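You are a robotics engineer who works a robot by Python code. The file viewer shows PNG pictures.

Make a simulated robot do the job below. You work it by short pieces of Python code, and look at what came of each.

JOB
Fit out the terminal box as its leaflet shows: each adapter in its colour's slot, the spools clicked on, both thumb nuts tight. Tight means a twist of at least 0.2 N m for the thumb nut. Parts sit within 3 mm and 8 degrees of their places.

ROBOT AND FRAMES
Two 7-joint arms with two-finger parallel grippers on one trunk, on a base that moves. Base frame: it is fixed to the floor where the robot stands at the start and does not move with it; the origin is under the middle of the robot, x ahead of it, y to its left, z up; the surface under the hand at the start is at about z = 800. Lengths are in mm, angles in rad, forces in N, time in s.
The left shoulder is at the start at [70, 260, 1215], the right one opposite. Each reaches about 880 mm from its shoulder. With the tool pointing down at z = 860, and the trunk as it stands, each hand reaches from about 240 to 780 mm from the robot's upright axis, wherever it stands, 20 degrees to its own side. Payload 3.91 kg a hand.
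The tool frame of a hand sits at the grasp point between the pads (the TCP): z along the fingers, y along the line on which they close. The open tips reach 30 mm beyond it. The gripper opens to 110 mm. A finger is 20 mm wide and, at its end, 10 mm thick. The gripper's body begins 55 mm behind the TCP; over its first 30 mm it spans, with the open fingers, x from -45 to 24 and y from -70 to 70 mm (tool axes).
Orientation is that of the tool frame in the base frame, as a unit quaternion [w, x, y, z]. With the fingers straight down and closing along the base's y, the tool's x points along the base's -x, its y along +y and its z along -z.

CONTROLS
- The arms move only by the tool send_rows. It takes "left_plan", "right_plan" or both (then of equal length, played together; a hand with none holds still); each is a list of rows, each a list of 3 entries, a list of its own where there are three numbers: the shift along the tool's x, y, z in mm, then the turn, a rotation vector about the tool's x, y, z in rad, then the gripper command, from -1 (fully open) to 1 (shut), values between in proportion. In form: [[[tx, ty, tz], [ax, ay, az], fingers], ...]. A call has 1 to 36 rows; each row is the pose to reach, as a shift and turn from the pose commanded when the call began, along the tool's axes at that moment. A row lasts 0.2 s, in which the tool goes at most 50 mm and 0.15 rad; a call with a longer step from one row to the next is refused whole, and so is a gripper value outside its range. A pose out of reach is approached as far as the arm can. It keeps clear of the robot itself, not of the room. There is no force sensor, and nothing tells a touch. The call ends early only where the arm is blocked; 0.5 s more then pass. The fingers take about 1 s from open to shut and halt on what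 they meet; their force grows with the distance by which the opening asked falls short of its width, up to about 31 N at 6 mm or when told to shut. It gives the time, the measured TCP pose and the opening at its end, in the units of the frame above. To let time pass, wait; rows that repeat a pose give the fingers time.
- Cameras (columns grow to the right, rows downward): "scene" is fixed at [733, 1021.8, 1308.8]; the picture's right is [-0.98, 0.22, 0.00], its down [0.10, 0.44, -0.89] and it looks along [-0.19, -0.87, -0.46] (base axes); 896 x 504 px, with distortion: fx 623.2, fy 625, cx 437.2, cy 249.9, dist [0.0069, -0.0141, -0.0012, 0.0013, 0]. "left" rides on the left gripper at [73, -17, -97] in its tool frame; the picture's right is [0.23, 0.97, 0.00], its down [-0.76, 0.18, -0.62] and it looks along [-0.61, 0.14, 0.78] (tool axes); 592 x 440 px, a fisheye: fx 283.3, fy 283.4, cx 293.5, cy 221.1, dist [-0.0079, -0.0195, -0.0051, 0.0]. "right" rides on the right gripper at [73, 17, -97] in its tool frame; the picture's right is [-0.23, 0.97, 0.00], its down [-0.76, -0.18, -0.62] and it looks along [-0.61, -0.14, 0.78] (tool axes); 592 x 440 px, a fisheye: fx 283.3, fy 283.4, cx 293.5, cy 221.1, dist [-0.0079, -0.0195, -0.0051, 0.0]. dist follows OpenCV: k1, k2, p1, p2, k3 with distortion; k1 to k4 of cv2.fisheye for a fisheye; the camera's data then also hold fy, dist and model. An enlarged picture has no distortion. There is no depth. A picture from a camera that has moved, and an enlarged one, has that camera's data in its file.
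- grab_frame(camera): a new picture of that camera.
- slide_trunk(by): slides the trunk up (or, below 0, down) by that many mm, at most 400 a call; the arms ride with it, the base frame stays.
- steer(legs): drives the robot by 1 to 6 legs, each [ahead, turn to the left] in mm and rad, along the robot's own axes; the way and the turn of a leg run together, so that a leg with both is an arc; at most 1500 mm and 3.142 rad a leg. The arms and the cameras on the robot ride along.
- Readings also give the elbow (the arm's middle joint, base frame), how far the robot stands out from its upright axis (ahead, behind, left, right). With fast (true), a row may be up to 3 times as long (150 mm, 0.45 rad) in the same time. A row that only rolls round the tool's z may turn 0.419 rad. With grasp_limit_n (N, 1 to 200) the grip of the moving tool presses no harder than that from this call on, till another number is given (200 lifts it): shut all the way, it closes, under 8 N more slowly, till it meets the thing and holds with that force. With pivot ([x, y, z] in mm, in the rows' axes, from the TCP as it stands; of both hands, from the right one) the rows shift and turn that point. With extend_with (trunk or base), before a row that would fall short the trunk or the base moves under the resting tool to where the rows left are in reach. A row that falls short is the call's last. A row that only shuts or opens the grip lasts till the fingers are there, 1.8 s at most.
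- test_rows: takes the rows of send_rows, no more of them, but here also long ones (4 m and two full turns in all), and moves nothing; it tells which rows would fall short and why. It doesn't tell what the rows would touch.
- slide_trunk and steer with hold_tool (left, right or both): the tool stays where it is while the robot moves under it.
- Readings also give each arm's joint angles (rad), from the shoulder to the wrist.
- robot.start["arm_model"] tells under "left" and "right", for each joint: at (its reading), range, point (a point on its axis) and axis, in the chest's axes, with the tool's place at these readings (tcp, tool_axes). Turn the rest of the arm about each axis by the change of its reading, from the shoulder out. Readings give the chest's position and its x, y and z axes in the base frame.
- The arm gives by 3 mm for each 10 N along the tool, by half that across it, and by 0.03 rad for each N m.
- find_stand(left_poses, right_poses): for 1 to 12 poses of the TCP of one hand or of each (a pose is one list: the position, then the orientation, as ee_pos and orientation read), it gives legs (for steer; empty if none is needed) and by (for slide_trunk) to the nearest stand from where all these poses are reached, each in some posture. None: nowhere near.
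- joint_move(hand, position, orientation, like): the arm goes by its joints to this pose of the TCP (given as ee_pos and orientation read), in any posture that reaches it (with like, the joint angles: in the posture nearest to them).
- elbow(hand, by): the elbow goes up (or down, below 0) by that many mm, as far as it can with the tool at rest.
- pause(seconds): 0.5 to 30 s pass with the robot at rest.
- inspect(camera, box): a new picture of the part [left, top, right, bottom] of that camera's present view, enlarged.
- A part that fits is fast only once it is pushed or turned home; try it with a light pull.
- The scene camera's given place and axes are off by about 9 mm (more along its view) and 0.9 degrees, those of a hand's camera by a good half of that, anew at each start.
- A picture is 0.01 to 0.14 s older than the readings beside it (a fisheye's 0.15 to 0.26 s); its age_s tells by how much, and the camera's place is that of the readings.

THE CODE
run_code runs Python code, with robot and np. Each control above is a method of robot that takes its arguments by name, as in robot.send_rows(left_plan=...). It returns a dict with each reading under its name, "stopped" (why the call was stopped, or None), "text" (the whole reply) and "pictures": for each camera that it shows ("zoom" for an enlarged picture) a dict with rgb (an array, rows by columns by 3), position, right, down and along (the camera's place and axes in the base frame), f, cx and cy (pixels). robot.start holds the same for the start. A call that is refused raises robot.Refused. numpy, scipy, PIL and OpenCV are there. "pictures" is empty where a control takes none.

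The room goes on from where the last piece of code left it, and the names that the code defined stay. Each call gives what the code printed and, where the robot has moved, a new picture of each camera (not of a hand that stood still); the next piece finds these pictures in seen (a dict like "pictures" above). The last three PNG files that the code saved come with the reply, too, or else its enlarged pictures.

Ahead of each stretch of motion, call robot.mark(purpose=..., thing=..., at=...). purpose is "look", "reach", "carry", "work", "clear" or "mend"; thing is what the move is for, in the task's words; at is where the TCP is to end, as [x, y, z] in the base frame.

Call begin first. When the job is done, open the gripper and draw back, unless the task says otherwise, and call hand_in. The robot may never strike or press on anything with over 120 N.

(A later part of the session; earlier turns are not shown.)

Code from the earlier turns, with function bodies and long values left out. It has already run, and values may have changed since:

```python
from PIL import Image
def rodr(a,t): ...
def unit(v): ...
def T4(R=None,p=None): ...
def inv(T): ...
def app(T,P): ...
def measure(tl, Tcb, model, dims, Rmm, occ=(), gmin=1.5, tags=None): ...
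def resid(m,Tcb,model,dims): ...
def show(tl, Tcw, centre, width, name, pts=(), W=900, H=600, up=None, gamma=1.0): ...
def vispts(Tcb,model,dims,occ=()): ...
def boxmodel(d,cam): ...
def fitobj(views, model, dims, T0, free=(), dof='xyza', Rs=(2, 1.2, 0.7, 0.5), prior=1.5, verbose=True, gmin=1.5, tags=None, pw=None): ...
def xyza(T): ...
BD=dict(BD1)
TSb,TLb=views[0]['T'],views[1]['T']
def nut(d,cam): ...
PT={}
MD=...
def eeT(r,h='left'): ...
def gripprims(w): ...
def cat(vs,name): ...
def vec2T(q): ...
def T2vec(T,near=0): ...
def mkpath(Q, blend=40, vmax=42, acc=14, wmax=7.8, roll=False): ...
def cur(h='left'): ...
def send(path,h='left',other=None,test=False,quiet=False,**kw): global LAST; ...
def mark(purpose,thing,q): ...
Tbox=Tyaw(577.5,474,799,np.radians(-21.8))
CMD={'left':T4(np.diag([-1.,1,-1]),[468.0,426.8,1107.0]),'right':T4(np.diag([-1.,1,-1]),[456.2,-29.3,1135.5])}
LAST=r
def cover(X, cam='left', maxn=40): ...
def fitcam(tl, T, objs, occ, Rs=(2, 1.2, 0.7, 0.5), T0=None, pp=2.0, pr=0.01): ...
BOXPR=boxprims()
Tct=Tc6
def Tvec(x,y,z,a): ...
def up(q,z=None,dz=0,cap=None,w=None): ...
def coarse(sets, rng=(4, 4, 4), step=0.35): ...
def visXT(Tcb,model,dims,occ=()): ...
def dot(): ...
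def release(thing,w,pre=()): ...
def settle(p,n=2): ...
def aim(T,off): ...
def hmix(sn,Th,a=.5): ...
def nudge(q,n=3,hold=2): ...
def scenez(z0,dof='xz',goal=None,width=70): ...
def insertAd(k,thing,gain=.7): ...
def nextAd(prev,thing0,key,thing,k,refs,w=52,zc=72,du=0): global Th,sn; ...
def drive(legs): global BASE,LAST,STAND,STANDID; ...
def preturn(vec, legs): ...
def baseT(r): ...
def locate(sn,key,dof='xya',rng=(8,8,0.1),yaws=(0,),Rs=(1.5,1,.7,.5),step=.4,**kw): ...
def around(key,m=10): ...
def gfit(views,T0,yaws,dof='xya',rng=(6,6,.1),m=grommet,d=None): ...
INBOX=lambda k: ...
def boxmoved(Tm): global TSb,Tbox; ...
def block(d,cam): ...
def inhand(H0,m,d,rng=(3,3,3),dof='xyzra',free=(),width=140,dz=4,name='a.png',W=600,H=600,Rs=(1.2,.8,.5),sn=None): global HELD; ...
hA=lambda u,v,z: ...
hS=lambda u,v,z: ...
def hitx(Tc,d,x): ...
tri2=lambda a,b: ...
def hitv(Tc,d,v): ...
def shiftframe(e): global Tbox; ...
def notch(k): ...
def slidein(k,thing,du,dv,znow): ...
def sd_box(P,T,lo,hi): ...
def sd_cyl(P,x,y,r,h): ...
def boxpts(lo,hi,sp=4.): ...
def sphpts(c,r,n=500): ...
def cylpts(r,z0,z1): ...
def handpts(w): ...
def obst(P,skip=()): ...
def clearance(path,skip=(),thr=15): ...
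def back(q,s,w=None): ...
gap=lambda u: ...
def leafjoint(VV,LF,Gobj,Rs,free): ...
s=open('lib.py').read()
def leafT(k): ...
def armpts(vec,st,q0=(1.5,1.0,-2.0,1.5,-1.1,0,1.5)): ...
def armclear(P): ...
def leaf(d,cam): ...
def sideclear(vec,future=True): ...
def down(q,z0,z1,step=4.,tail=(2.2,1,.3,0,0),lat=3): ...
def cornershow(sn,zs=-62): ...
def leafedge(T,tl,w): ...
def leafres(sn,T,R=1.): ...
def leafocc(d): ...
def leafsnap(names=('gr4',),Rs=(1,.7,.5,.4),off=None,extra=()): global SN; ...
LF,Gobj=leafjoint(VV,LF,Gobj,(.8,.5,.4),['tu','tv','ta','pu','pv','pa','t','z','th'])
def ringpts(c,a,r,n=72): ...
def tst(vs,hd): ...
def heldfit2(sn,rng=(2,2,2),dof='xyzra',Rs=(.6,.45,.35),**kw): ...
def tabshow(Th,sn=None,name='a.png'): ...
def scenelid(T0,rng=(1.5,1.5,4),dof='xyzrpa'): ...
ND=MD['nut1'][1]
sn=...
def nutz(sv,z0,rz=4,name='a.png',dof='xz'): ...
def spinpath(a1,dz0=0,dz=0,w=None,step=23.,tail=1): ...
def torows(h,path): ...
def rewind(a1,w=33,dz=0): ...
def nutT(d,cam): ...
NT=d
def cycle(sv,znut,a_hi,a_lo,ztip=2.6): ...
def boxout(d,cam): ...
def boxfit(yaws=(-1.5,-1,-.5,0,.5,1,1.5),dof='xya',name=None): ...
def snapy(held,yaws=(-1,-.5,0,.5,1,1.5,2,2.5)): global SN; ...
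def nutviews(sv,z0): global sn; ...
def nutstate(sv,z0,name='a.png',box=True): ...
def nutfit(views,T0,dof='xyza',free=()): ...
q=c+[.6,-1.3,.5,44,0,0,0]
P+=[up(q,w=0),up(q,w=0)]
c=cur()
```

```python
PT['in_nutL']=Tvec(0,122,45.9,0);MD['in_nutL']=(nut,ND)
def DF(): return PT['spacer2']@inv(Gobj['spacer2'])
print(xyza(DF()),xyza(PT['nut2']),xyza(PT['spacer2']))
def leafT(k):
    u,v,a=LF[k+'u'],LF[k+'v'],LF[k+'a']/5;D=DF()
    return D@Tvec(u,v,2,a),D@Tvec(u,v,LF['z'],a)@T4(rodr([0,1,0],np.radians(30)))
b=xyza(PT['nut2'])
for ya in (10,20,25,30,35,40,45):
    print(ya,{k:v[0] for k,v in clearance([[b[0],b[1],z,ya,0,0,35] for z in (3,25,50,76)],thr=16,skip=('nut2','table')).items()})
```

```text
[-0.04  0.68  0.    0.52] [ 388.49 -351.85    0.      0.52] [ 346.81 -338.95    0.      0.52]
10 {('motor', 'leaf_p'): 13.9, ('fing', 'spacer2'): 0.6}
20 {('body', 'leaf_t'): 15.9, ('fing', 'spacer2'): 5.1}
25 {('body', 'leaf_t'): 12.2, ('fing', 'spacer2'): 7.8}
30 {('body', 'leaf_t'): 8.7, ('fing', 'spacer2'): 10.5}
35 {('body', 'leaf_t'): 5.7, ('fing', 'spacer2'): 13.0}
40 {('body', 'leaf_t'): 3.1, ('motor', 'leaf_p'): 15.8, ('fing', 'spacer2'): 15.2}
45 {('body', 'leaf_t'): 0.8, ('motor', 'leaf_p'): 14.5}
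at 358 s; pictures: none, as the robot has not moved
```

```python
qn=[b[0]-.5,b[1]-.3,3.4,27.5,0,0,35]
c=up(cur(),w=35)
p=mkpath([c,up(c,80),[310,-325,80,22,0,0,35],up(qn,78),up(qn,dz=27)],[16,50,22],40,12)
p=np.r_[p[:-1],[up(qn,dz=t) for t in (26,22.8,21.1,20.3,20,20)]]
print(len(p));t=send(p,test=True);cl=clearance(p[2:],thr=25,skip=('nut2',));print(cl)
if 'every row' in t['text'] and min(v[0] for v in cl.values())>7:
    release('thumb nut',35)
    mark('reach','thumb nut',qn);r=send(p)
dot()
```

```text
31
31 rows; every row is in reach
{('fing', 'stud1'): (21.7, 0), ('body', 'leaf_t'): (10.7, 28), ('fing', 'spacer2'): (9.3, 27), ('motor', 'leaf_p'): (22.5, 28), ('fing', 'table'): (23.4, 27)}
t 366.4 stop None | read [ 388.   -351.97   20.49   27.35    0.25    0.07] w 35.6 | read-cmd [ 0.01  0.19 -2.91 -0.15  0.25  0.07] | q [ 1.48 -0.05 -2.19  0.55 -1.15  0.46  1.04] chest z 1235.2
at 366 s; pictures: scene, left, z.png
```

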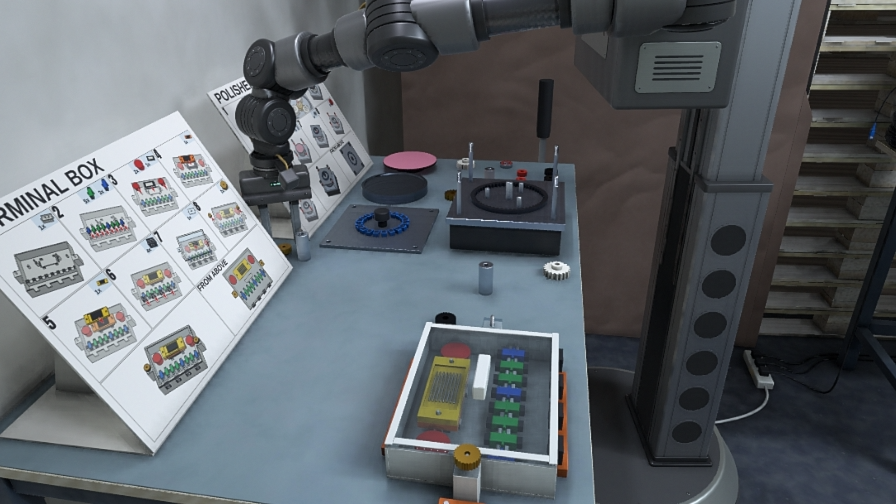

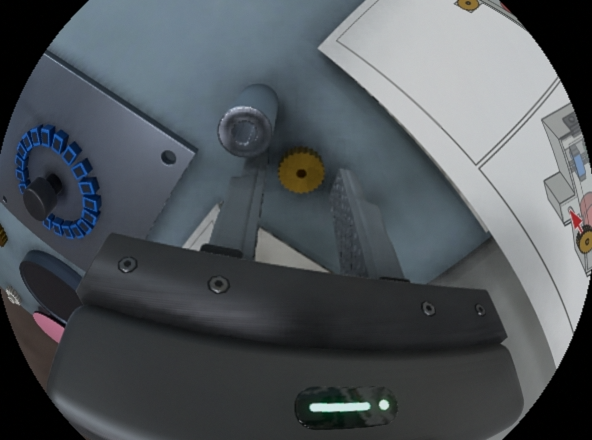

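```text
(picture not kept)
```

```python
w=LAST['left_width'];T0=Tct@inv(vec2T(cur()+[0,0,-1.5,0,0,0,0]));D=DF()
objs=[(D,leaf,LF),(PT['nut2'],nut,ND),(PT['spacer2'],*MD['spacer2'])]
def occ(T): return [(T@D@To,pr) for To,pr in leafocc(LF)]+[(Tct,gripprims(w+1.5))]+[(T@PT[k],MD[k][0](MD[k][1],np.array([0,0,500.])).prims) for k in ('nut2','spacer2')]
XT=[visXT(T0@To,m,d,occ(T0)) for To,m,d in objs];X=np.concatenate([x[0] for x in XT]);tl=cover(X,maxn=50)
sh=coarse([(tl,X,np.concatenate([x[1] for x in XT]),T0[:3,:3])],(3,3,3),.3)
T=fitcam(tl,T0@T4(p=sh),objs,occ,(1.2,.8,.5));v=T2vec(inv(T)@Tct,27);print(fitcam.info,v,v-cur()[:6],xyza(PT['nut2']))
Tn,d,info=nutfit([dict(tl=tl,T=T,occ=occ(T)[:3])],PT['nut2'],dof='xya');print(xyza(Tn),info)
show(tl,T,[380,-345,15],130,'a.png',[vispts(T@To,m,d_,occ(T)[:3]) for To,m,d_ in objs],900,800,gamma=.8);dot()
```

```text
n 415/626 med 0.032 inl 0.96 [ 386.58 -350.82   20.54   27.21    0.41    0.32] [-1.4   1.33 -2.86 -0.29  0.41  0.32] [ 388.49 -351.85    0.      0.52]
[ 388.49 -351.79    0.     11.03] n [257] of [257] med 0.007 inl 1.00 good 257
at 366 s; pictures: a.png, z.png
```

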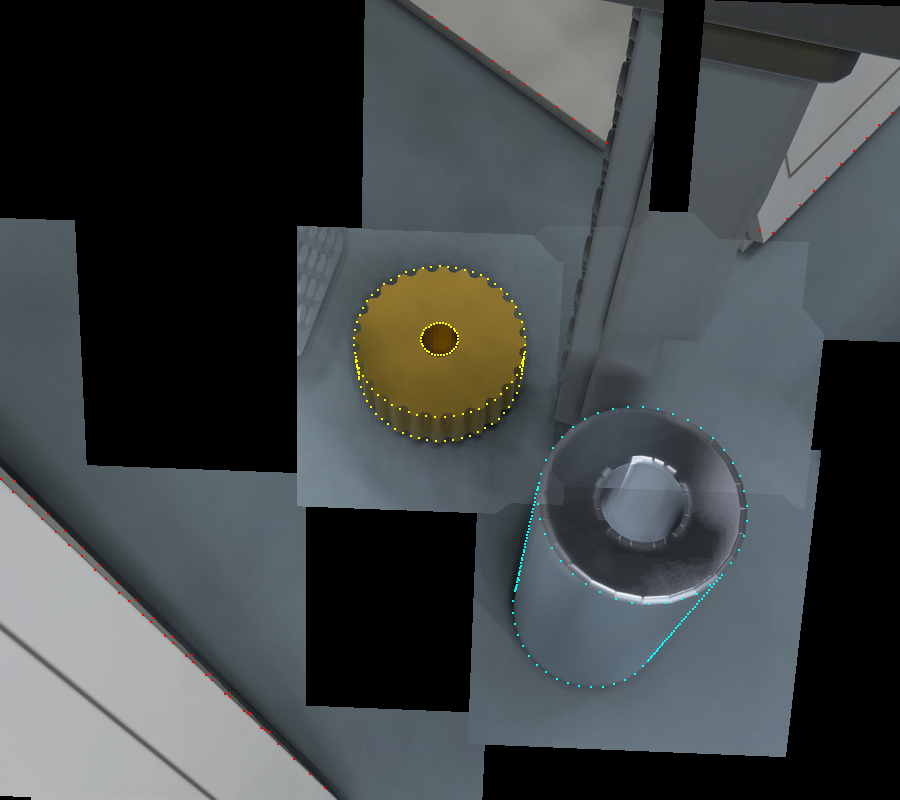

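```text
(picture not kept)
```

```python
c=cur();q=c+[1.7,-.9,-17.8,0,0,0,0];P=[]
for i,t in enumerate((15.5,11,6.5,3.2,1.3,.4,0,0)):
    f=min(1,(i+1)/2);x=c+f*(q-c);x[2]=q[2]+t;P.append(x)
P.append(up(q,w=0));mark('reach','thumb nut',q);r=send(P)
T0n=PT.pop('nut2');w=LAST['left_width'];T0=Tct@inv(vec2T(cur()+np.r_[v-c[:6],0]))
objs=[(D,leaf,LF),(PT['spacer2'],*MD['spacer2'])]
def occ(T): return [(T@D@To,pr) for To,pr in leafocc(LF)]+[(Tct,gripprims(w+1.5))]+[(T@PT[k],MD[k][0](MD[k][1],np.array([0,0,500.])).prims) for k in ('spacer2',)]
XT=[visXT(T0@To,m,d,occ(T0)) for To,m,d in objs];X=np.concatenate([x[0] for x in XT]);tl=cover(np.r_[X,vispts(T0@T0n,nut,ND)],maxn=50)
sh=coarse([(tl,X,np.concatenate([x[1] for x in XT]),T0[:3,:3])],(2,2,2),.3)
T=fitcam(tl,T0@T4(p=sh),objs,occ,(1.2,.8,.5));v2=T2vec(inv(T)@Tct,27);print(fitcam.info,v2,v2-cur()[:6])
vw=[dict(tl=tl,T=T,occ=occ(T)[:3])];T1,_=fitobj(vw,nut,ND,T0n,dof='xy',Rs=(1.2,.8,.5),gmin=.8)
Tn,d,info=nutfit(vw,T1,dof='xya');HELD=[inv(inv(T)@Tct)@Tn,nut,ND];print(xyza(Tn),info,'in tool',HELD[0][:3,3])
show(tl,T,Tn[:3,3]+[0,0,10],60,'a.png',[vispts(T@Tn,nutT,NT,occ(T)[:3])],600,600,gamma=.8);dot()
```

```text
t 368.6 stop None | read [ 389.57 -354.25    2.39   27.35    0.25    0.23] w 23.7 | read-cmd [-0.12 -1.2  -3.21 -0.15  0.25  0.23] | q [ 1.44 -0.1  -2.27  0.44 -1.1   0.54  1.04] chest z 1235.2
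n 258/470 med 0.021 inl 0.99 [ 388.56 -352.05    2.98   27.24    0.42    0.28] [-1.12  1.01 -2.62 -0.26  0.42  0.28]
n [106] of [111] med 0.065 inl 0.96
[ 388.4  -351.88    0.     -4.02] n [205] of [205] med 0.008 inl 1.00 good 203 in tool [ 0.2  -0.05 32.98]
at 369 s; pictures: scene, left, a.png, z.png
```

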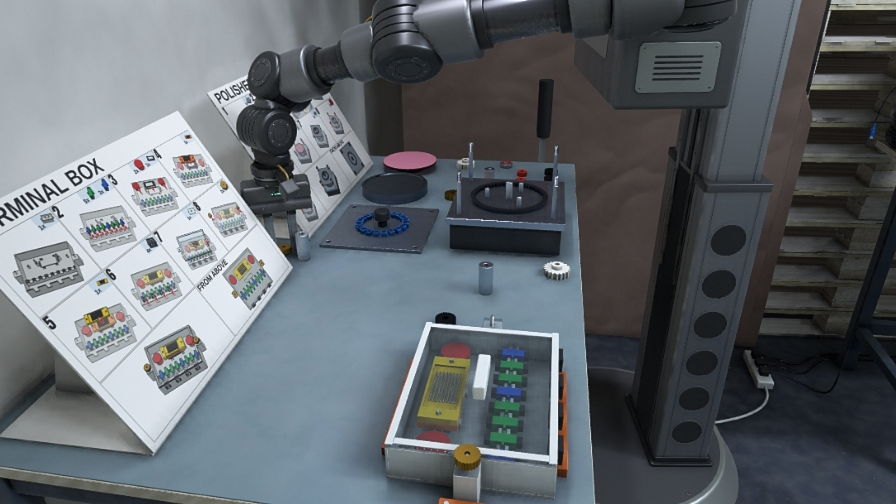

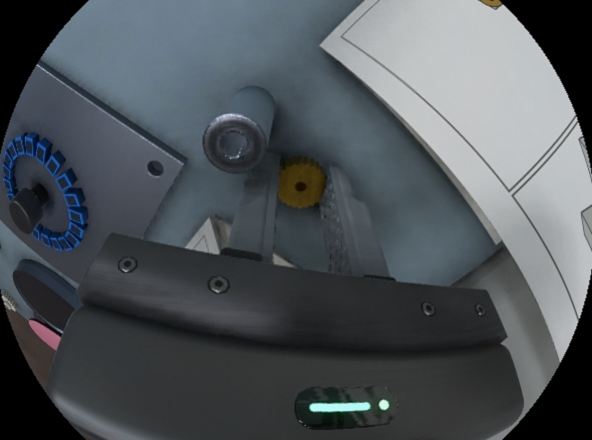

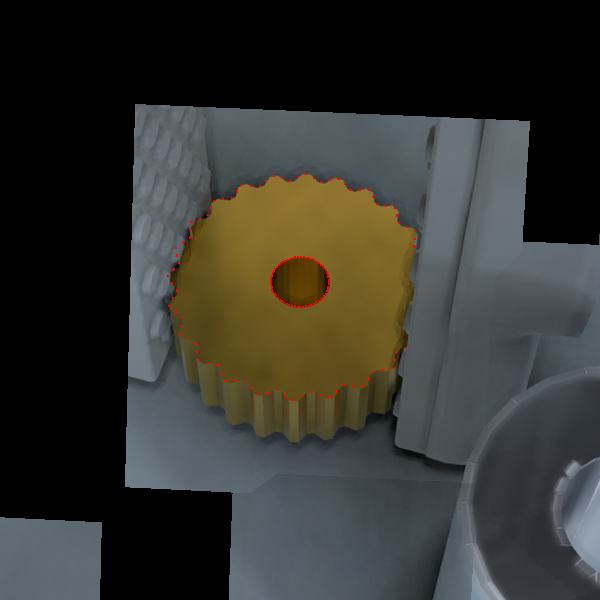

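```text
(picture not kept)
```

```python
Tm,TL=boxfit();boxmoved(Tm);PT['in_lid']=inv(Tm)@TL
c=cur();q=np.array([-.8,-122-1.8,3.0+62-.5,116,0,0,0])
p=mkpath([c,up(c,82),[310,-325,81,33,0,0,0],up(q,78),up(q,dz=5.5)],[18,50,10],40,12)
p=np.r_[p[:-1],[up(q,dz=t) for t in (4.6,2.8,1.5,.7,.25,.05,0,0,0)]];print(len(p))
t=send(p,test=True);cl=clearance(p,thr=20,skip=('table',));print(cl)
if 'every row' in t['text']:
    mark('carry','thumb nut',up(q,52));r=send(p)
    sn=snapy(HELD,yaws=(-1,-.5,0));Th=inv(sn['T'])@Tct@HELD[0];print('nut by hand camera',Th[:3,3])
    oc=[(TSb@inv(sn['T'])@Tct,gripprims(sn['w']+1.5))];vs=[dict(tl=sn['tl'],T=sn['T'],occ=[(Tct,gripprims(sn['w']+1.5))]),dict(tl=cover(np.r_[vispts(TSb@Th,nut,ND),app(TSb,np.array([[0,-122,45.]]))],'scene'),T=TSb,occ=oc)]
    T2,_=fitobj(vs,nutT,NT,Th,dof='xyza',Rs=(.6,.4,.3),gmin=1.);print('both',xyza(T2),xyza(Th))
    cat([show(v['tl'],v['T'],T2[:3,3]+[0,0,2],55,None,[vispts(v['T']@T2,nutT,NT,v['occ']),vispts(v['T'],boxmodel,BD,v['occ'])],650,650,gamma=.8) for v in vs],'a.png')
dot()
```

```text
sc 1.59 box [-0.14  0.17  0.    0.    0.    0.17] n [197] of [234] med 0.050 inl 0.94 | lid [-0.1  -0.63 41.4   0.    0.    0.16] n [607] of [653] med 0.046 inl 0.94
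26
26 rows; every row is in reach
{('body', 'leaf_t'): (11.6, 0), ('motor', 'leaf_p'): (17.8, 0), ('fing', 'spacer2'): (13.0, 0), ('fing', 'stud-1'): (6.2, 25)}
t 373.9 stop None | read [   0.84 -121.62   65.09  115.63    0.57   -0.14] w 23.6 | read-cmd [ 1.64  2.18  0.59 -0.37  0.57 -0.14] | q [ 1.67  1.32 -2.03  2.27 -1.27 -0.21  2.78] chest z 1237.3
snap sc 1.04 n 490/610 med 0.048 inl 0.88 seen [  -0.56 -121.2    64.46  115.45    0.51   -0.08] seen-cmd [ 0.24  2.6  -0.04 -0.55  0.51 -0.08]
nut by hand camera [  -0.75 -121.34   61.48]
n [204, 58] of [205, 60] med 0.019 inl 0.99
both [  -0.62 -121.25   61.1    84.06] [  -0.75 -121.34   61.48   84.19]
at 374 s; pictures: scene, left, a.png, z.png
```

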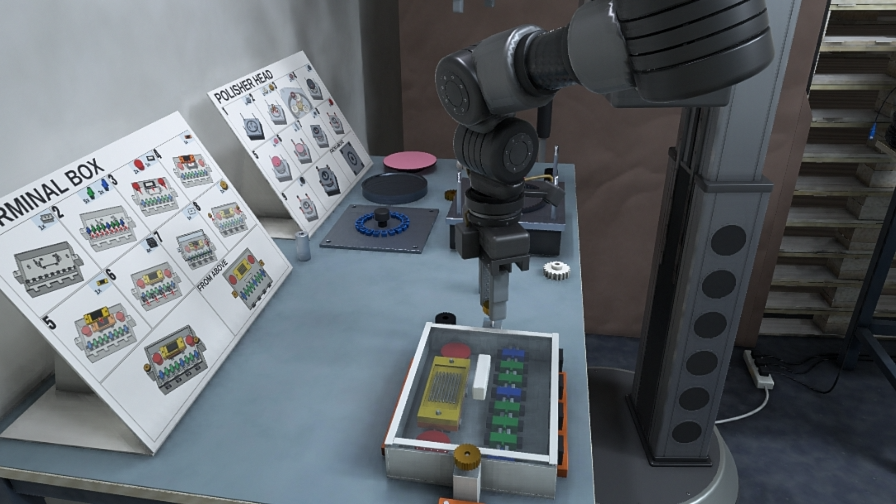

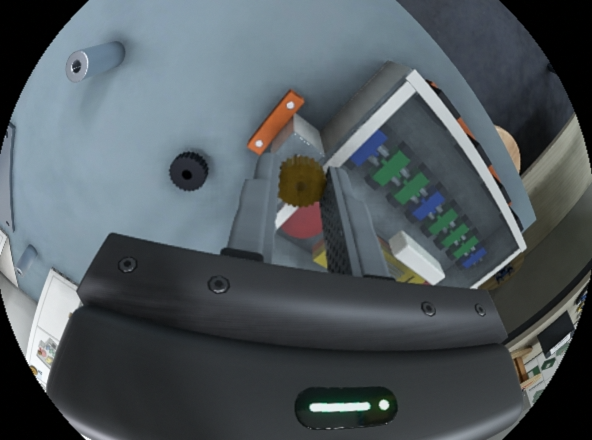

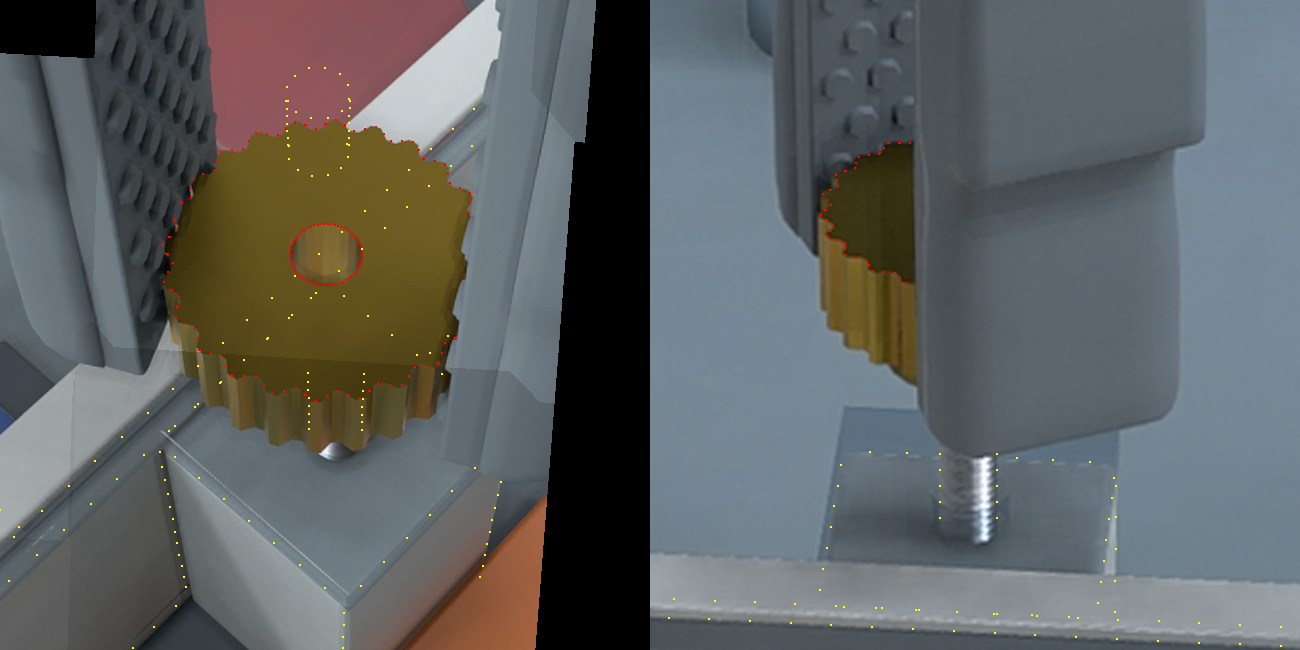

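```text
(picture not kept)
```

```python
c=cur();q=c+[.55,-.6,0,0,0,0,0];P=[]
for i,dz in enumerate((.2,.9,2.1,3.6,5.2,7,8.7,10,10.8,11.1,11.1)):
    f=min(1,(i+1)/2);x=c+f*(q-c);x[2]=c[2]-dz;P.append(x)
r=send(P)
def nutstate2(sv,z0,name='a.png',box=True):
    global sn
    if box: Tm,TL=boxfit(yaws=(-.6,0,.6));boxmoved(Tm);PT['in_lid']=inv(Tm)@TL
    H=inv(inv(Tbox)@CMD['left'])@Tvec(0,sv,z0,0);sn=snapy((H,nut,ND))
    vh=dict(tl=sn['tl'],T=sn['T'],occ=[(Tct,gripprims(sn['w']+1.5))]);X=Tvec(0,sv,z0,0)
    Xv,Tn=visXT(sn['T']@X,nut,ND,vh['occ']);sh=coarse([(sn['tl'],Xv,Tn,sn['T'][:3,:3])],(2.5,2.5,.1),.25)
    T0,_=fitobj([vh],nut,ND,T4(p=sh)@X,dof='xy',Rs=(.8,.5),gmin=.8,verbose=False);T,d,info=nutfit([vh],T0,dof='xya')
    c=inv(sn['T'])[:3,3];e=unit(app(T,[0,0,ND['h']])-c);t=np.dot(np.array([0,sv])-c[:2],e[:2])/np.dot(e[:2],e[:2]);P=c+t*e-[0,0,ND['h']]
    Tp=T.copy();Tp[:3,3]=P
    print('NUT on stud axis',P,'tooth phase %.2f rel. to hand %.2f'%(xyza(T)[3]%15,(xyza(T)[3]-sn['vec'][3])%15),'| tips-nut %.2f'%(sn['vec'][2]-P[2]),info)
    oc=[(TSb@inv(sn['T'])@Tct,gripprims(sn['w']+1.5))];vS=dict(tl=cover(np.r_[vispts(TSb@Tp,nut,ND),app(TSb,np.array([[0,sv,42.]]))],'scene'),T=TSb,occ=oc)
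    Ts,_=fitobj([vS],nutT,NT,Tp,dof='xza',Rs=(.6,.4,.3),gmin=1.,verbose=False);print('   scene',xyza(Ts)[:3],'phase %.2f'%(xyza(Ts)[3]%15),fitobj.info)
    if name: cat([show(v['tl'],v['T'],P+[0,0,6],50,None,[vispts(v['T']@Tq,nutT,NT,v['occ'])],600,600,gamma=.8) for v,Tq in ((vh,T),(vS,Ts))],name)
    return Tp
T=nutstate2(-122,50.2);dot()
```

```text
t 376.2 stop None | read [  -0.43 -122.22   52.69  115.51    0.57   -0.13] w 23.6 | read-cmd [-0.18  2.18 -0.71 -0.49  0.57 -0.13] | q [ 1.63  1.31 -2.04  2.25 -1.24 -0.24  2.77] chest z 1237.3
sc 1.80 box [-0.02 -0.01  0.    0.    0.   -0.  ] n [190] of [222] med 0.045 inl 0.93 | lid [ 0.04 -0.74 41.4   0.    0.   -0.03] n [576] of [619] med 0.040 inl 0.96
snap sc 1.00 n 441/553 med 0.054 inl 0.88 seen [  -0.42 -122.01   53.04  115.41    0.55   -0.07] seen-cmd [-0.19  2.39 -0.36 -0.59  0.55 -0.07]
NUT on stud axis [  -0.16 -121.82   49.07] tooth phase 8.74 rel. to hand 13.32 | tips-nut 3.97 n [203] of [205] med 0.014 inl 1.00 good 195
   scene [  -0.16 -121.82   49.22] phase 8.89 n [47] of [64] med 0.060 inl 0.82
at 376 s; pictures: scene, left, a.png, z.png
```

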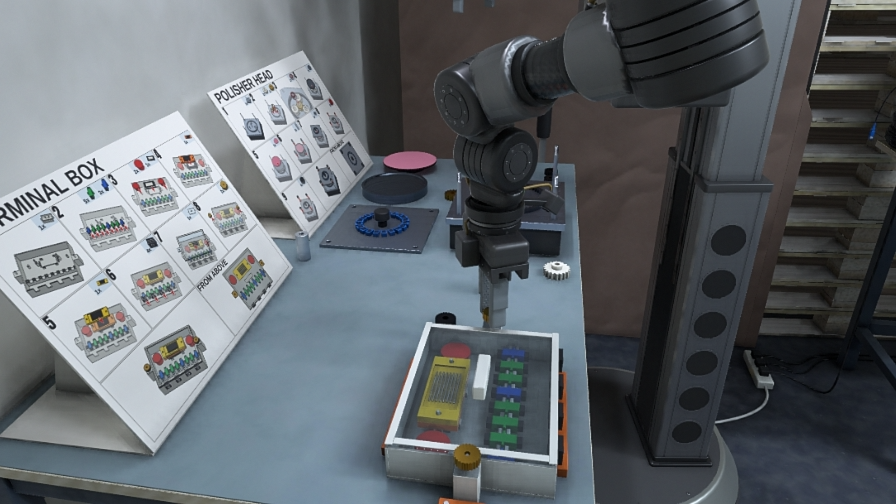

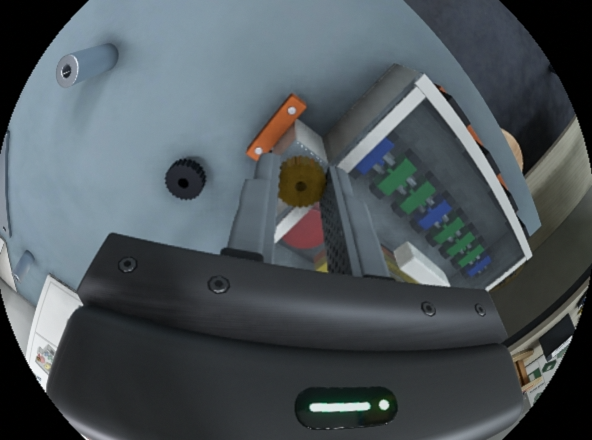

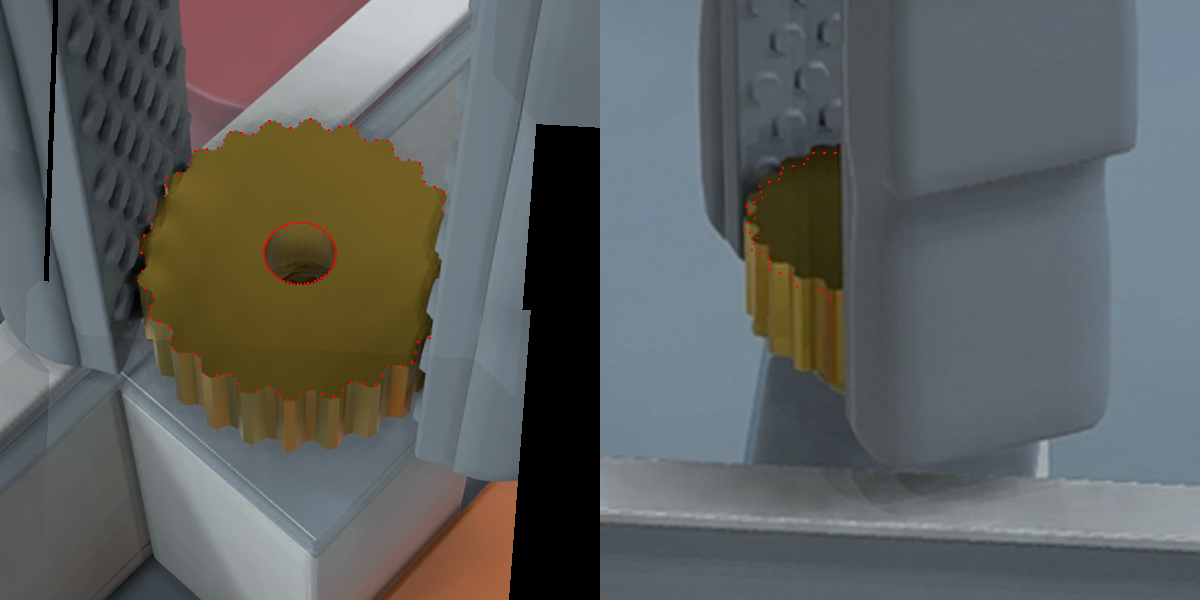

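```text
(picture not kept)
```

```python
c=cur();p=spinpath(-209,dz0=-1.1,dz=-.8);p[:,0]+=.15;t=send(p,test=True)
if 'every row' in t['text']:
    mark('work','thumb nut',p[-1]);r=send(settle(p,1));T=nutstate2(-122,48.8)
dot()
```

```text
17 rows; every row is in reach
t 380.1 stop None | read [   0.9  -122.52   51.89 -209.34    0.03   -0.25] w 23.6 | read-cmd [ 0.98  1.88  0.39 -0.34  0.03 -0.25] | q [ 1.69  1.3  -2.13  2.25 -1.2  -0.24 -2.91] chest z 1235.4
sc 1.74 box [ 0.02  0.06  0.    0.    0.   -0.02] n [188] of [223] med 0.046 inl 0.94 | lid [ 0.08 -0.66 41.4   0.    0.   -0.04] n [591] of [643] med 0.037 inl 0.95
snap sc 0.94 n 319/391 med 0.054 inl 0.86 seen [   0.09 -122.19   51.49 -208.58    0.04   -0.12] seen-cmd [ 0.16  2.26 -0.01  0.4   0.04 -0.12]
NUT on stud axis [   0.18 -122.04   47.75] tooth phase 13.51 rel. to hand 12.09 | tips-nut 3.74 n [206] of [207] med 0.022 inl 1.00 good 195
   scene [   0.26 -122.02   48.47] phase 14.39 n [117] of [163] med 0.063 inl 0.86
at 380 s; pictures: scene, left, a.png, z.png
```

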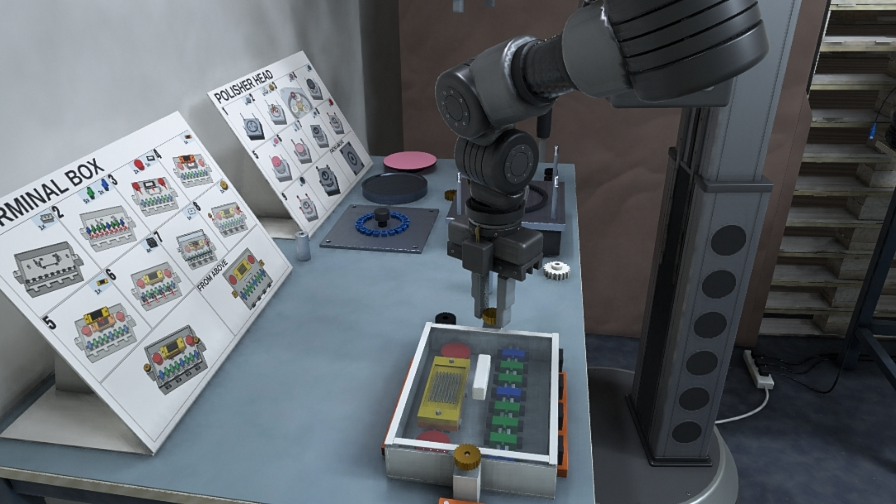

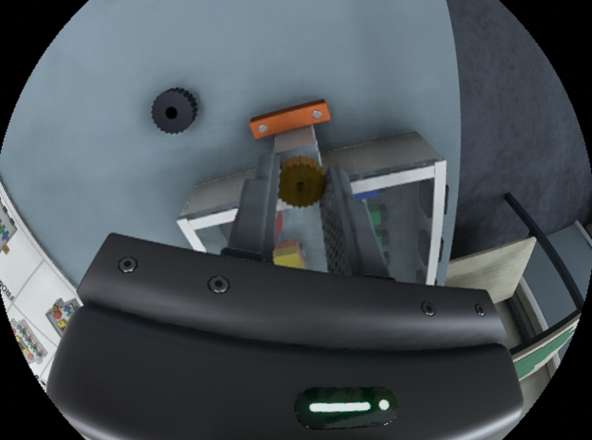

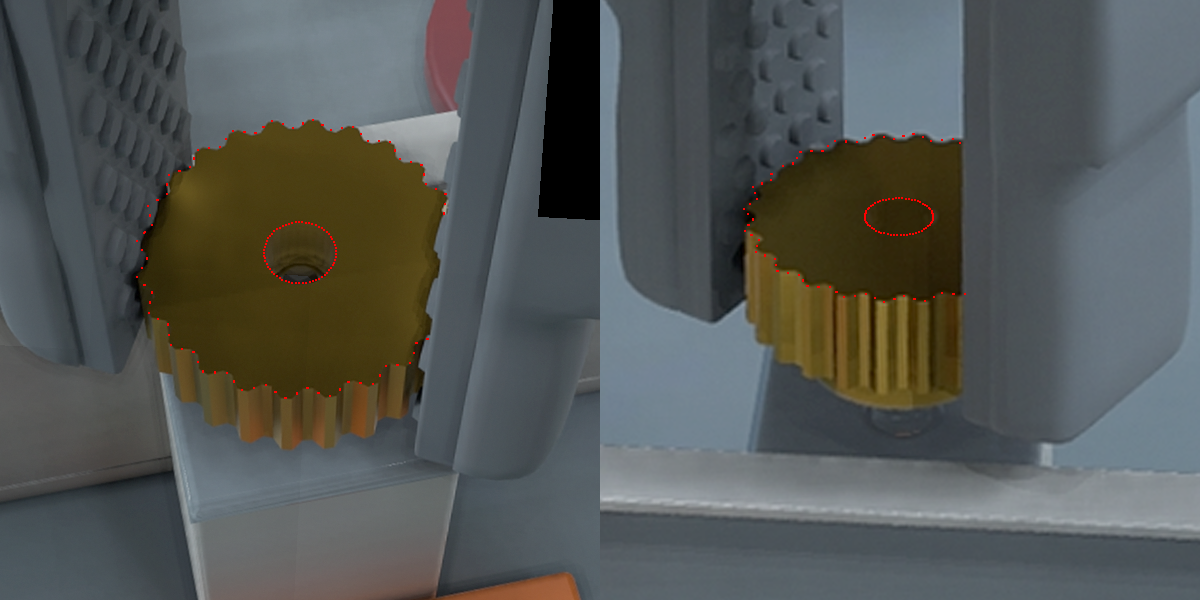

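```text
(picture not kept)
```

```python
def scenenut(sv,z0):
    oc=[(TSb@vec2T(cur()+[.2,2.2,0,-.4,0,0,0]),gripprims(LAST['left_width']+1.5))];X=Tvec(0,sv,z0,0)
    v=dict(tl=cover(vispts(TSb@X,nut,ND),'scene'),T=TSb,occ=oc)
    T0,_=fitobj([v],nut,ND,X,dof='xz',Rs=(1,.7,.5),gmin=.8,verbose=False);T,d,info=nutfit([v],T0,dof='xza');print('scene nut',T[:3,3],'phase %.2f'%(xyza(T)[3]%15),info)
    show(v['tl'],TSb,T[:3,3]+[0,0,5],50,'a.png',[vispts(TSb@T,nutT,NT,oc)],600,500,gamma=.8);return T
def cycle2(sv,znut,a_hi,a_lo,ztip=3.1):
    c=cur();mark('work','thumb nut',c);r=send(rewind(a_hi,dz=znut+ztip-c[2]),quiet=True)
    if r['stopped']: return None
    r=send(spinpath(a_lo,dz0=-.2,dz=-.75));Tm,TL=boxfit(yaws=(-.6,0,.6));boxmoved(Tm);PT['in_lid']=inv(Tm)@TL
    return scenenut(sv,znut-.7)
z=48.47
for i in range(3):
    T=cycle2(-122,z,122,-210)
    if T is None or not .5<z-T[2,3]<1.: break
    z=T[2,3]
dot()
```

```text
t 388.8 stop None | read [   0.63 -122.24   49.39 -210.31   -0.07   -0.22] w 22.4 | read-cmd [ 0.69  2.22 -1.23 -0.31 -0.07 -0.22] | q [ 1.65  1.31 -2.08  2.25 -1.22 -0.25 -2.92] chest z 1237.7
sc 1.77 box [-0.01 -0.15  0.    0.    0.    0.01] n [186] of [221] med 0.046 inl 0.93 | lid [ 0.05 -0.86 41.4   0.    0.   -0.01] n [589] of [642] med 0.034 inl 0.96
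scene nut [   0.07 -122.     47.77] phase 12.21 n [139] of [155] med 0.028 inl 0.99 good 100
t 397.6 stop None | read [   0.76 -122.11   49.69 -210.57   -0.     -0.36] w 23.7 | read-cmd [ 0.83  2.2  -0.23 -0.57 -0.   -0.36] | q [ 1.67  1.3  -2.11  2.25 -1.21 -0.25 -2.93] chest z 1236.4
sc 1.74 box [-0.02  0.31  0.    0.    0.    0.01] n [190] of [221] med 0.053 inl 0.90 | lid [ 0.04 -0.4  41.4   0.    0.   -0.01] n [589] of [642] med 0.034 inl 0.96
scene nut [   0.17 -122.02   46.97] phase 10.82 n [162] of [169] med 0.020 inl 0.99 good 121
t 406.6 stop None | read [   0.04 -121.99   50.79 -210.68    0.21   -0.44] w 22.8 | read-cmd [ 0.11  2.63  1.67 -0.68  0.21 -0.44] | q [ 1.67  1.3  -2.1   2.25 -1.2  -0.25 -2.94] chest z 1237.3
sc 1.73 box [-0.01  0.09  0.    0.    0.   -0.02] n [186] of [221] med 0.045 inl 0.94 | lid [ 0.07 -0.64 41.4   0.    0.   -0.03] n [580] of [639] med 0.036 inl 0.96
scene nut [   0.21 -122.01   46.25] phase 5.31 n [151] of [157] med 0.021 inl 0.97 good 121
at 407 s; pictures: scene, a.png, z.png
```

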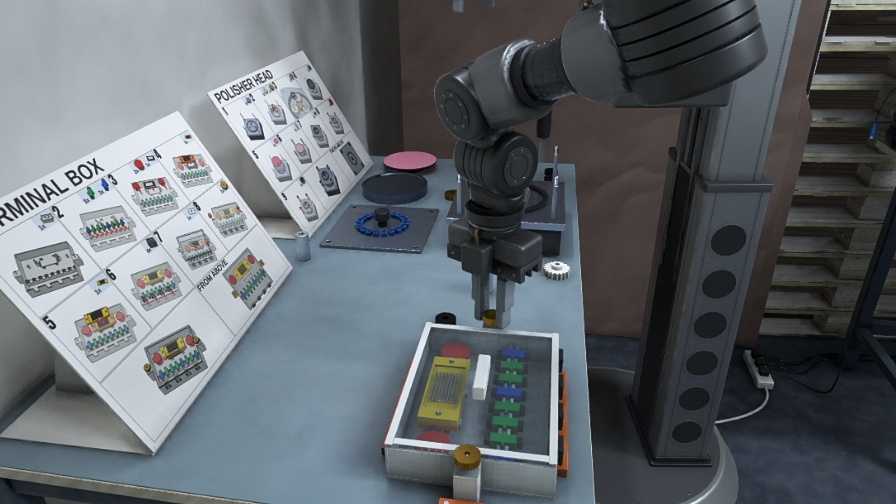

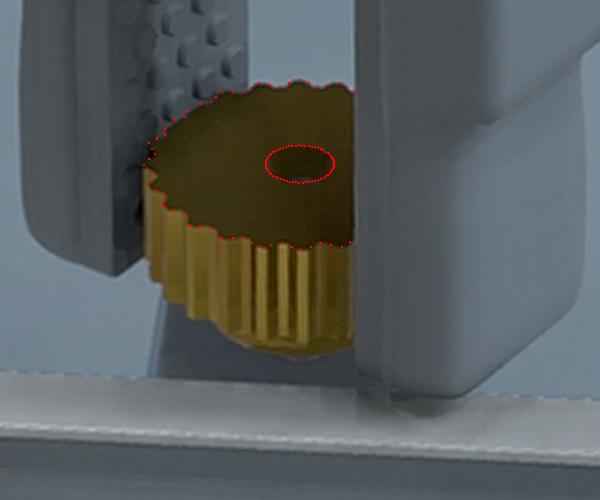

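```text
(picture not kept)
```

```python
c=cur();mark('work','thumb nut',c);r=send(rewind(85,dz=46.25+3.0-c[2]),quiet=True)
r=send(spinpath(-165,dz0=-.2,dz=-.4,step=15))
T=nutstate2(-122,45.9);dot()
```

```text
t 415.2 stop None | read [   0.02 -122.58   50.69 -165.22   -0.31   -0.18] w 23.6 | read-cmd [ 0.04  2.13  2.04 -0.22 -0.31 -0.18] | q [ 1.66  1.3  -2.09  2.25 -1.22 -0.25 -2.13] chest z 1234.6
sc 1.47 box [ 0.6  -0.28  0.    0.    0.   -0.37] n [192] of [230] med 0.045 inl 0.96 | lid [ 0.62 -0.96 41.4   0.    0.   -0.42] n [590] of [644] med 0.036 inl 0.95
snap sc 0.90 n 258/319 med 0.041 inl 0.97 seen [   0.   -122.36   48.82 -162.32   -0.33   -0.07] seen-cmd [-0.19  2.08  0.17  2.3  -0.33 -0.07]
NUT on stud axis [  -0.11 -122.08   45.52] tooth phase 9.78 rel. to hand 7.10 | tips-nut 3.29 n [204] of [204] med 0.027 inl 1.00 good 192
   scene [   0.01 -122.06   45.97] phase 9.76 n [189] of [199] med 0.024 inl 0.98
at 415 s; pictures: scene, left, a.png, z.png
```

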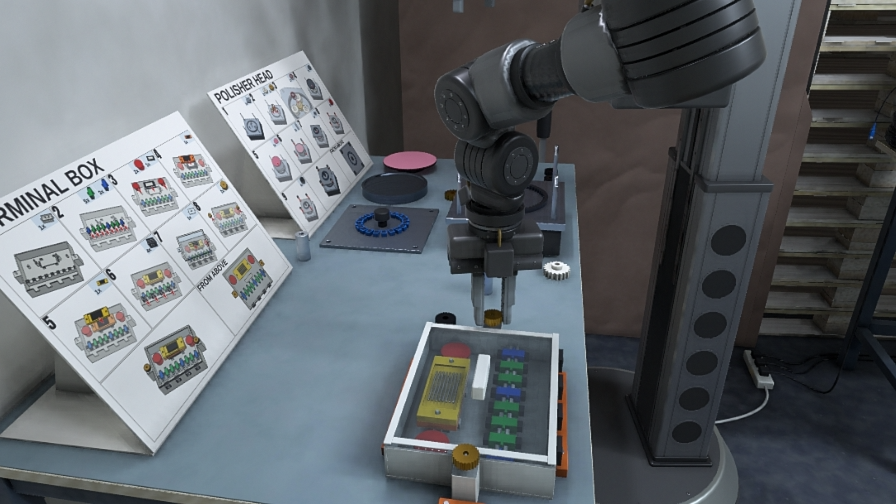

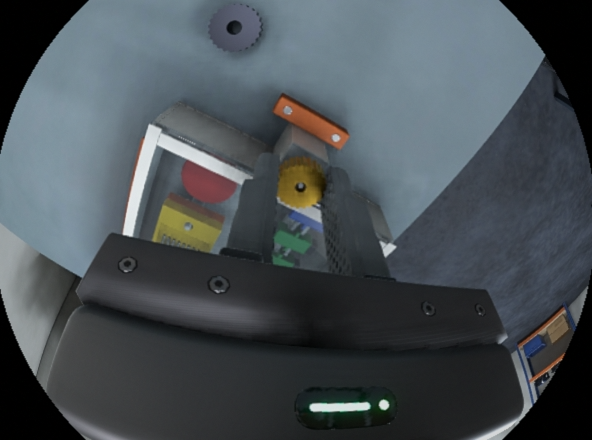

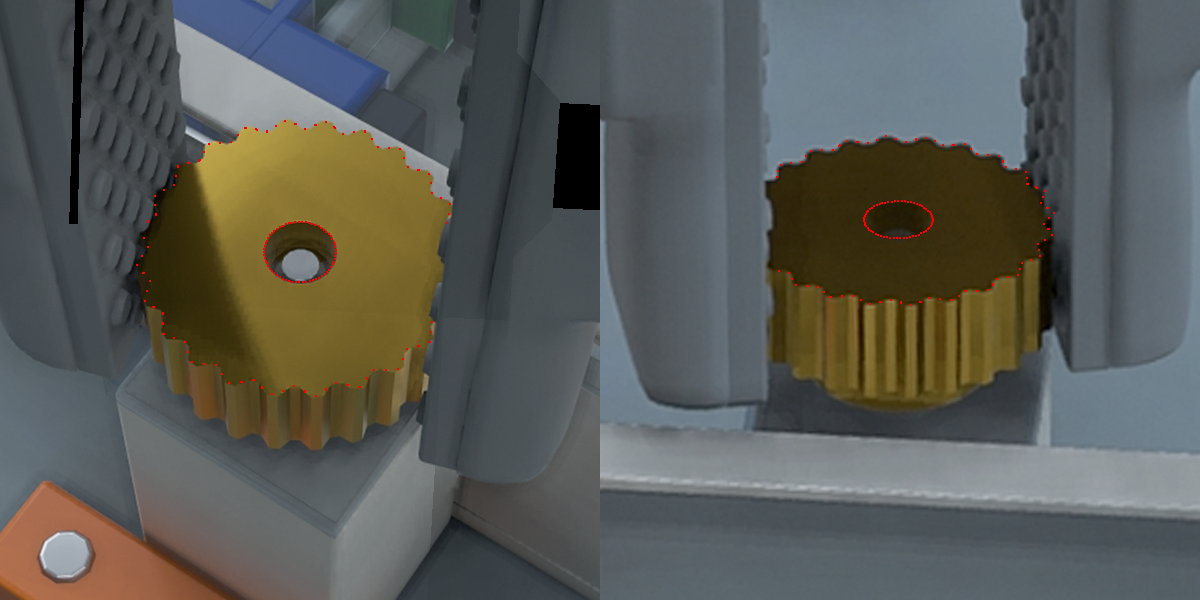

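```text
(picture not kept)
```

```python
c=cur();y0=T2vec(inv(Tbox)@eeT(LAST),c[3])[3]-c[3]
r=send([c+[0,0,0,-a,0,0,0] for a in (1.5,4,7,10,11)])
y1=T2vec(inv(Tbox)@eeT(LAST),c[3])[3]-cur()[3];print('lag before/after',y0,y1)
T=nutstate2(-122,45.9);dot()
```

```text
t 416.6 stop None | read [   0.23 -122.36   50.69 -176.09    0.03   -0.16] w 23.4 | read-cmd [ 0.04  2.07  2.04 -0.46  0.03 -0.16] | q [ 1.71  1.3  -2.15  2.26 -1.2  -0.24 -2.33] chest z 1234.0
lag before/after -0.2151648960521868 -0.4606613467439331
sc 1.76 box [ 0.  0.  0.  0.  0. -0.] n [194] of [230] med 0.045 inl 0.96 | lid [ 0.02 -0.68 41.4   0.    0.   -0.04] n [592] of [647] med 0.035 inl 0.95
snap sc 1.00 n 266/328 med 0.046 inl 0.91 seen [  -0.11 -122.52   48.8  -175.57   -0.15    0.04] seen-cmd [-0.31  1.91  0.15  0.05 -0.15  0.04]
NUT on stud axis [  -0.24 -122.09   45.4 ] tooth phase 9.71 rel. to hand 5.28 | tips-nut 3.40 n [199] of [201] med 0.034 inl 1.00 good 181
   scene [   0.06 -122.04   45.98] phase 9.57 n [199] of [218] med 0.024 inl 0.98
at 417 s; pictures: scene, left, a.png, z.png
```

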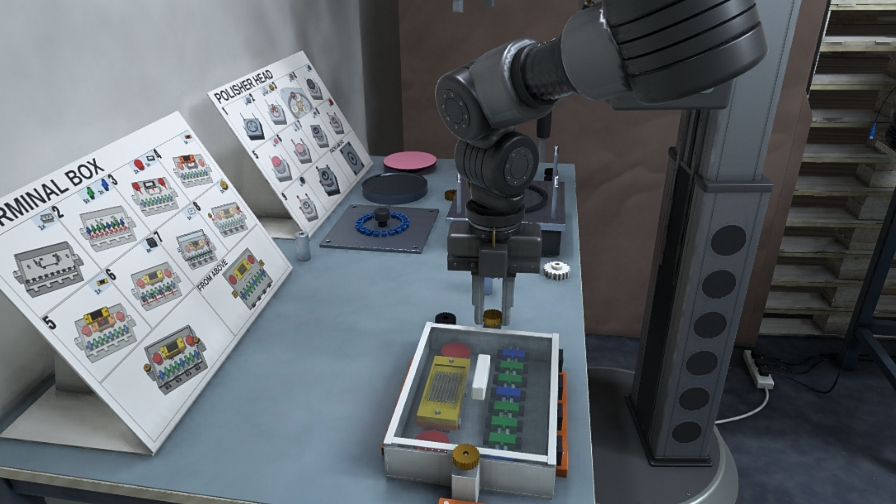

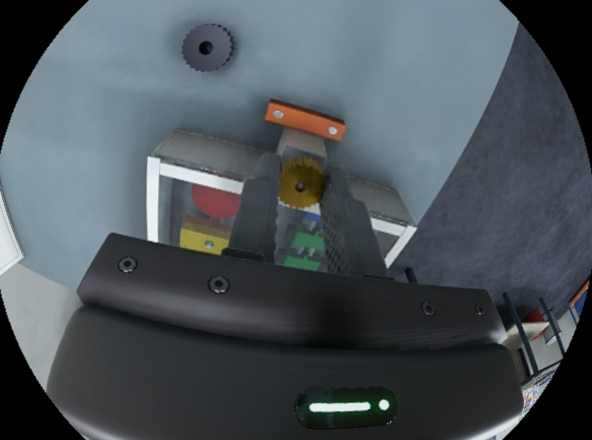

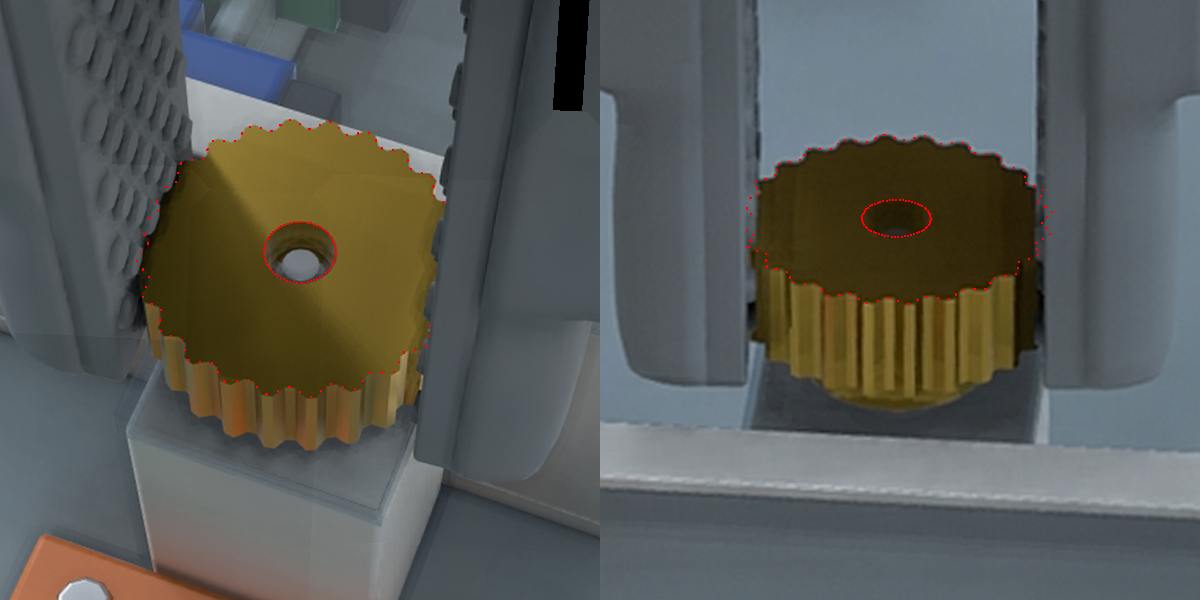

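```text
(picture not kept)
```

```python
PT['in_nutR']=Tvec(0,-122,45.9,0);MD['in_nutR']=(nut,ND)
c=up(cur(),w=38);e=[60,-235,190,c[3]+25,0,0,110]
p=mkpath([c,up(c,95,w=60),e],30)
t=send(p,test=True);print(clearance(p[2:],thr=40,skip=('table',)))
if 'every row' in t['text']:
    release('thumb nut',38)
    mark('clear','thumb nut',e);r=send(p)
dot()
```

```text
8 rows; every row is in reach
{}
t 419.2 stop None | read [  60.97 -233.26  188.99 -150.97   -0.33   -0.14] w 107.4 | read-cmd [ 0.97  1.74 -1.01 -0.35 -0.33 -0.14] | q [ 2.09  0.9  -2.07  2.45 -1.28  0.14 -1.31] chest z 1233.4
at 419 s; pictures: scene, left, z.png
```

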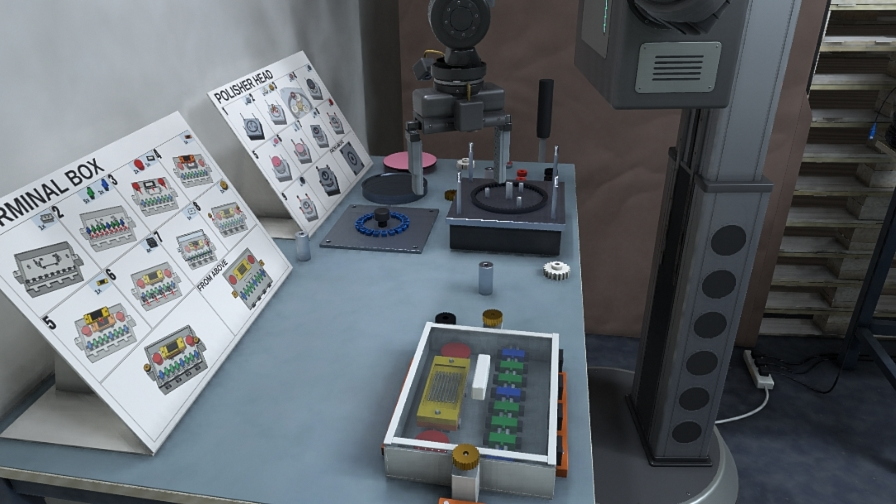

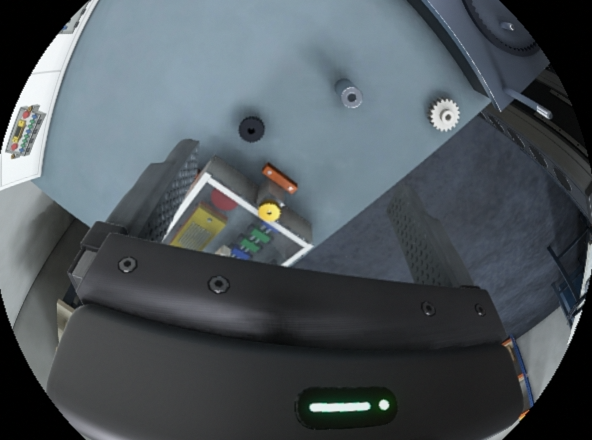

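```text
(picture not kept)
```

```python
Tm,TL=boxfit(yaws=(-.5,0,.5));boxmoved(Tm);PT['in_lid']=inv(Tm)@TL
keys=[k for k in PT if INBOX(k) and k not in ('in_lid','in_nutL','in_nutR','in_split')]
Xall=np.concatenate([vispts(TSb@PT[k],*MD[k]) for k in PT if INBOX(k)]+[vispts(TSb,boxmodel,BD)]);tl=cover(Xall,'scene')
for k in keys:
    oc=[(TSb,BOXPR)]+[(TSb@PT[j],MD[j][0](MD[j][1],np.array([0,0,500.])).prims) for j in PT if INBOX(j) and j!=k]
    T,_=fitobj([dict(tl=tl,T=TSb,occ=oc)],*MD[k],PT[k],dof='xz',Rs=(1,.7,.5),verbose=False,gmin=1.);print(k,(T[:3,3]-PT[k][:3,3]).round(2),fitobj.info)
for sv in (122,-122):
    T,d,info=nutfit([dict(tl=tl,T=TSb,occ=[])],Tvec(0,sv,45.9,0),dof='xza');print('nut',T[:3,3],'phase %.2f'%(xyza(T)[3]%15),info)
show(tl,TSb,[0,0,30],260,'b.png',[],1300,1150,gamma=.85)
a=robot.start['pictures']['scene']['rgb'];b_=robot.grab_frame(camera='scene')['pictures']['scene']['rgb']
Image.fromarray(np.concatenate([a,b_],0)).resize((1344,1512),Image.LANCZOS).save('a.png');dot()
```

```text
sc 1.78 box [-0.01  0.    0.    0.    0.   -0.01] n [199] of [235] med 0.046 inl 0.95 | lid [ 0.03 -0.71 41.4   0.    0.   -0.03] n [600] of [653] med 0.034 inl 0.96
S8 [-0.19  0.    0.28] n [155] of [156] med 0.030 inl 0.97
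S7 [-0.23  0.    0.32] n [158] of [158] med 0.040 inl 0.98
S6 [-0.22  0.    0.18] n [158] of [158] med 0.063 inl 0.93
S5 [-0.24  0.    0.32] n [167] of [167] med 0.057 inl 0.95
S4 [-0.12  0.    0.11] n [166] of [166] med 0.042 inl 0.93
S3 [0.03 0.   0.19] n [164] of [166] med 0.040 inl 0.96
S1 [-0.12  0.    1.04] n [50] of [87] med 0.020 inl 1.00
S2 [-0.19  0.   -0.01] n [166] of [167] med 0.044 inl 0.98
in_sp1 [-0.    0.   -0.39] n [45] of [58] med 0.041 inl 0.87
in_sp2 [ 0.1   0.   -0.31] n [64] of [66] med 0.034 inl 0.98
in_or [-0.4   0.    0.26] n [88] of [88] med 0.022 inl 0.99
in_yel [-0.38  0.    0.69] n [356] of [356] med 0.072 inl 0.93
in_g1 [-0.06  0.    0.29] n [110] of [153] med 0.100 inl 0.88
in_g2 [-0.01  0.    0.17] n [118] of [153] med 0.068 inl 0.89
in_g4 [0.  0.  0.1] n [122] of [151] med 0.068 inl 0.92
in_g3 [-0.27  0.    0.13] n [120] of [154] med 0.087 inl 0.72
nut [ -0.04 122.    45.97] phase 12.35 n [250] of [257] med 0.021 inl 1.00 good 239
nut [   0.1  -122.     46.02] phase 9.76 n [241] of [257] med 0.018 inl 0.97 good 193
at 419 s; pictures: b.png, a.png, z.png
```

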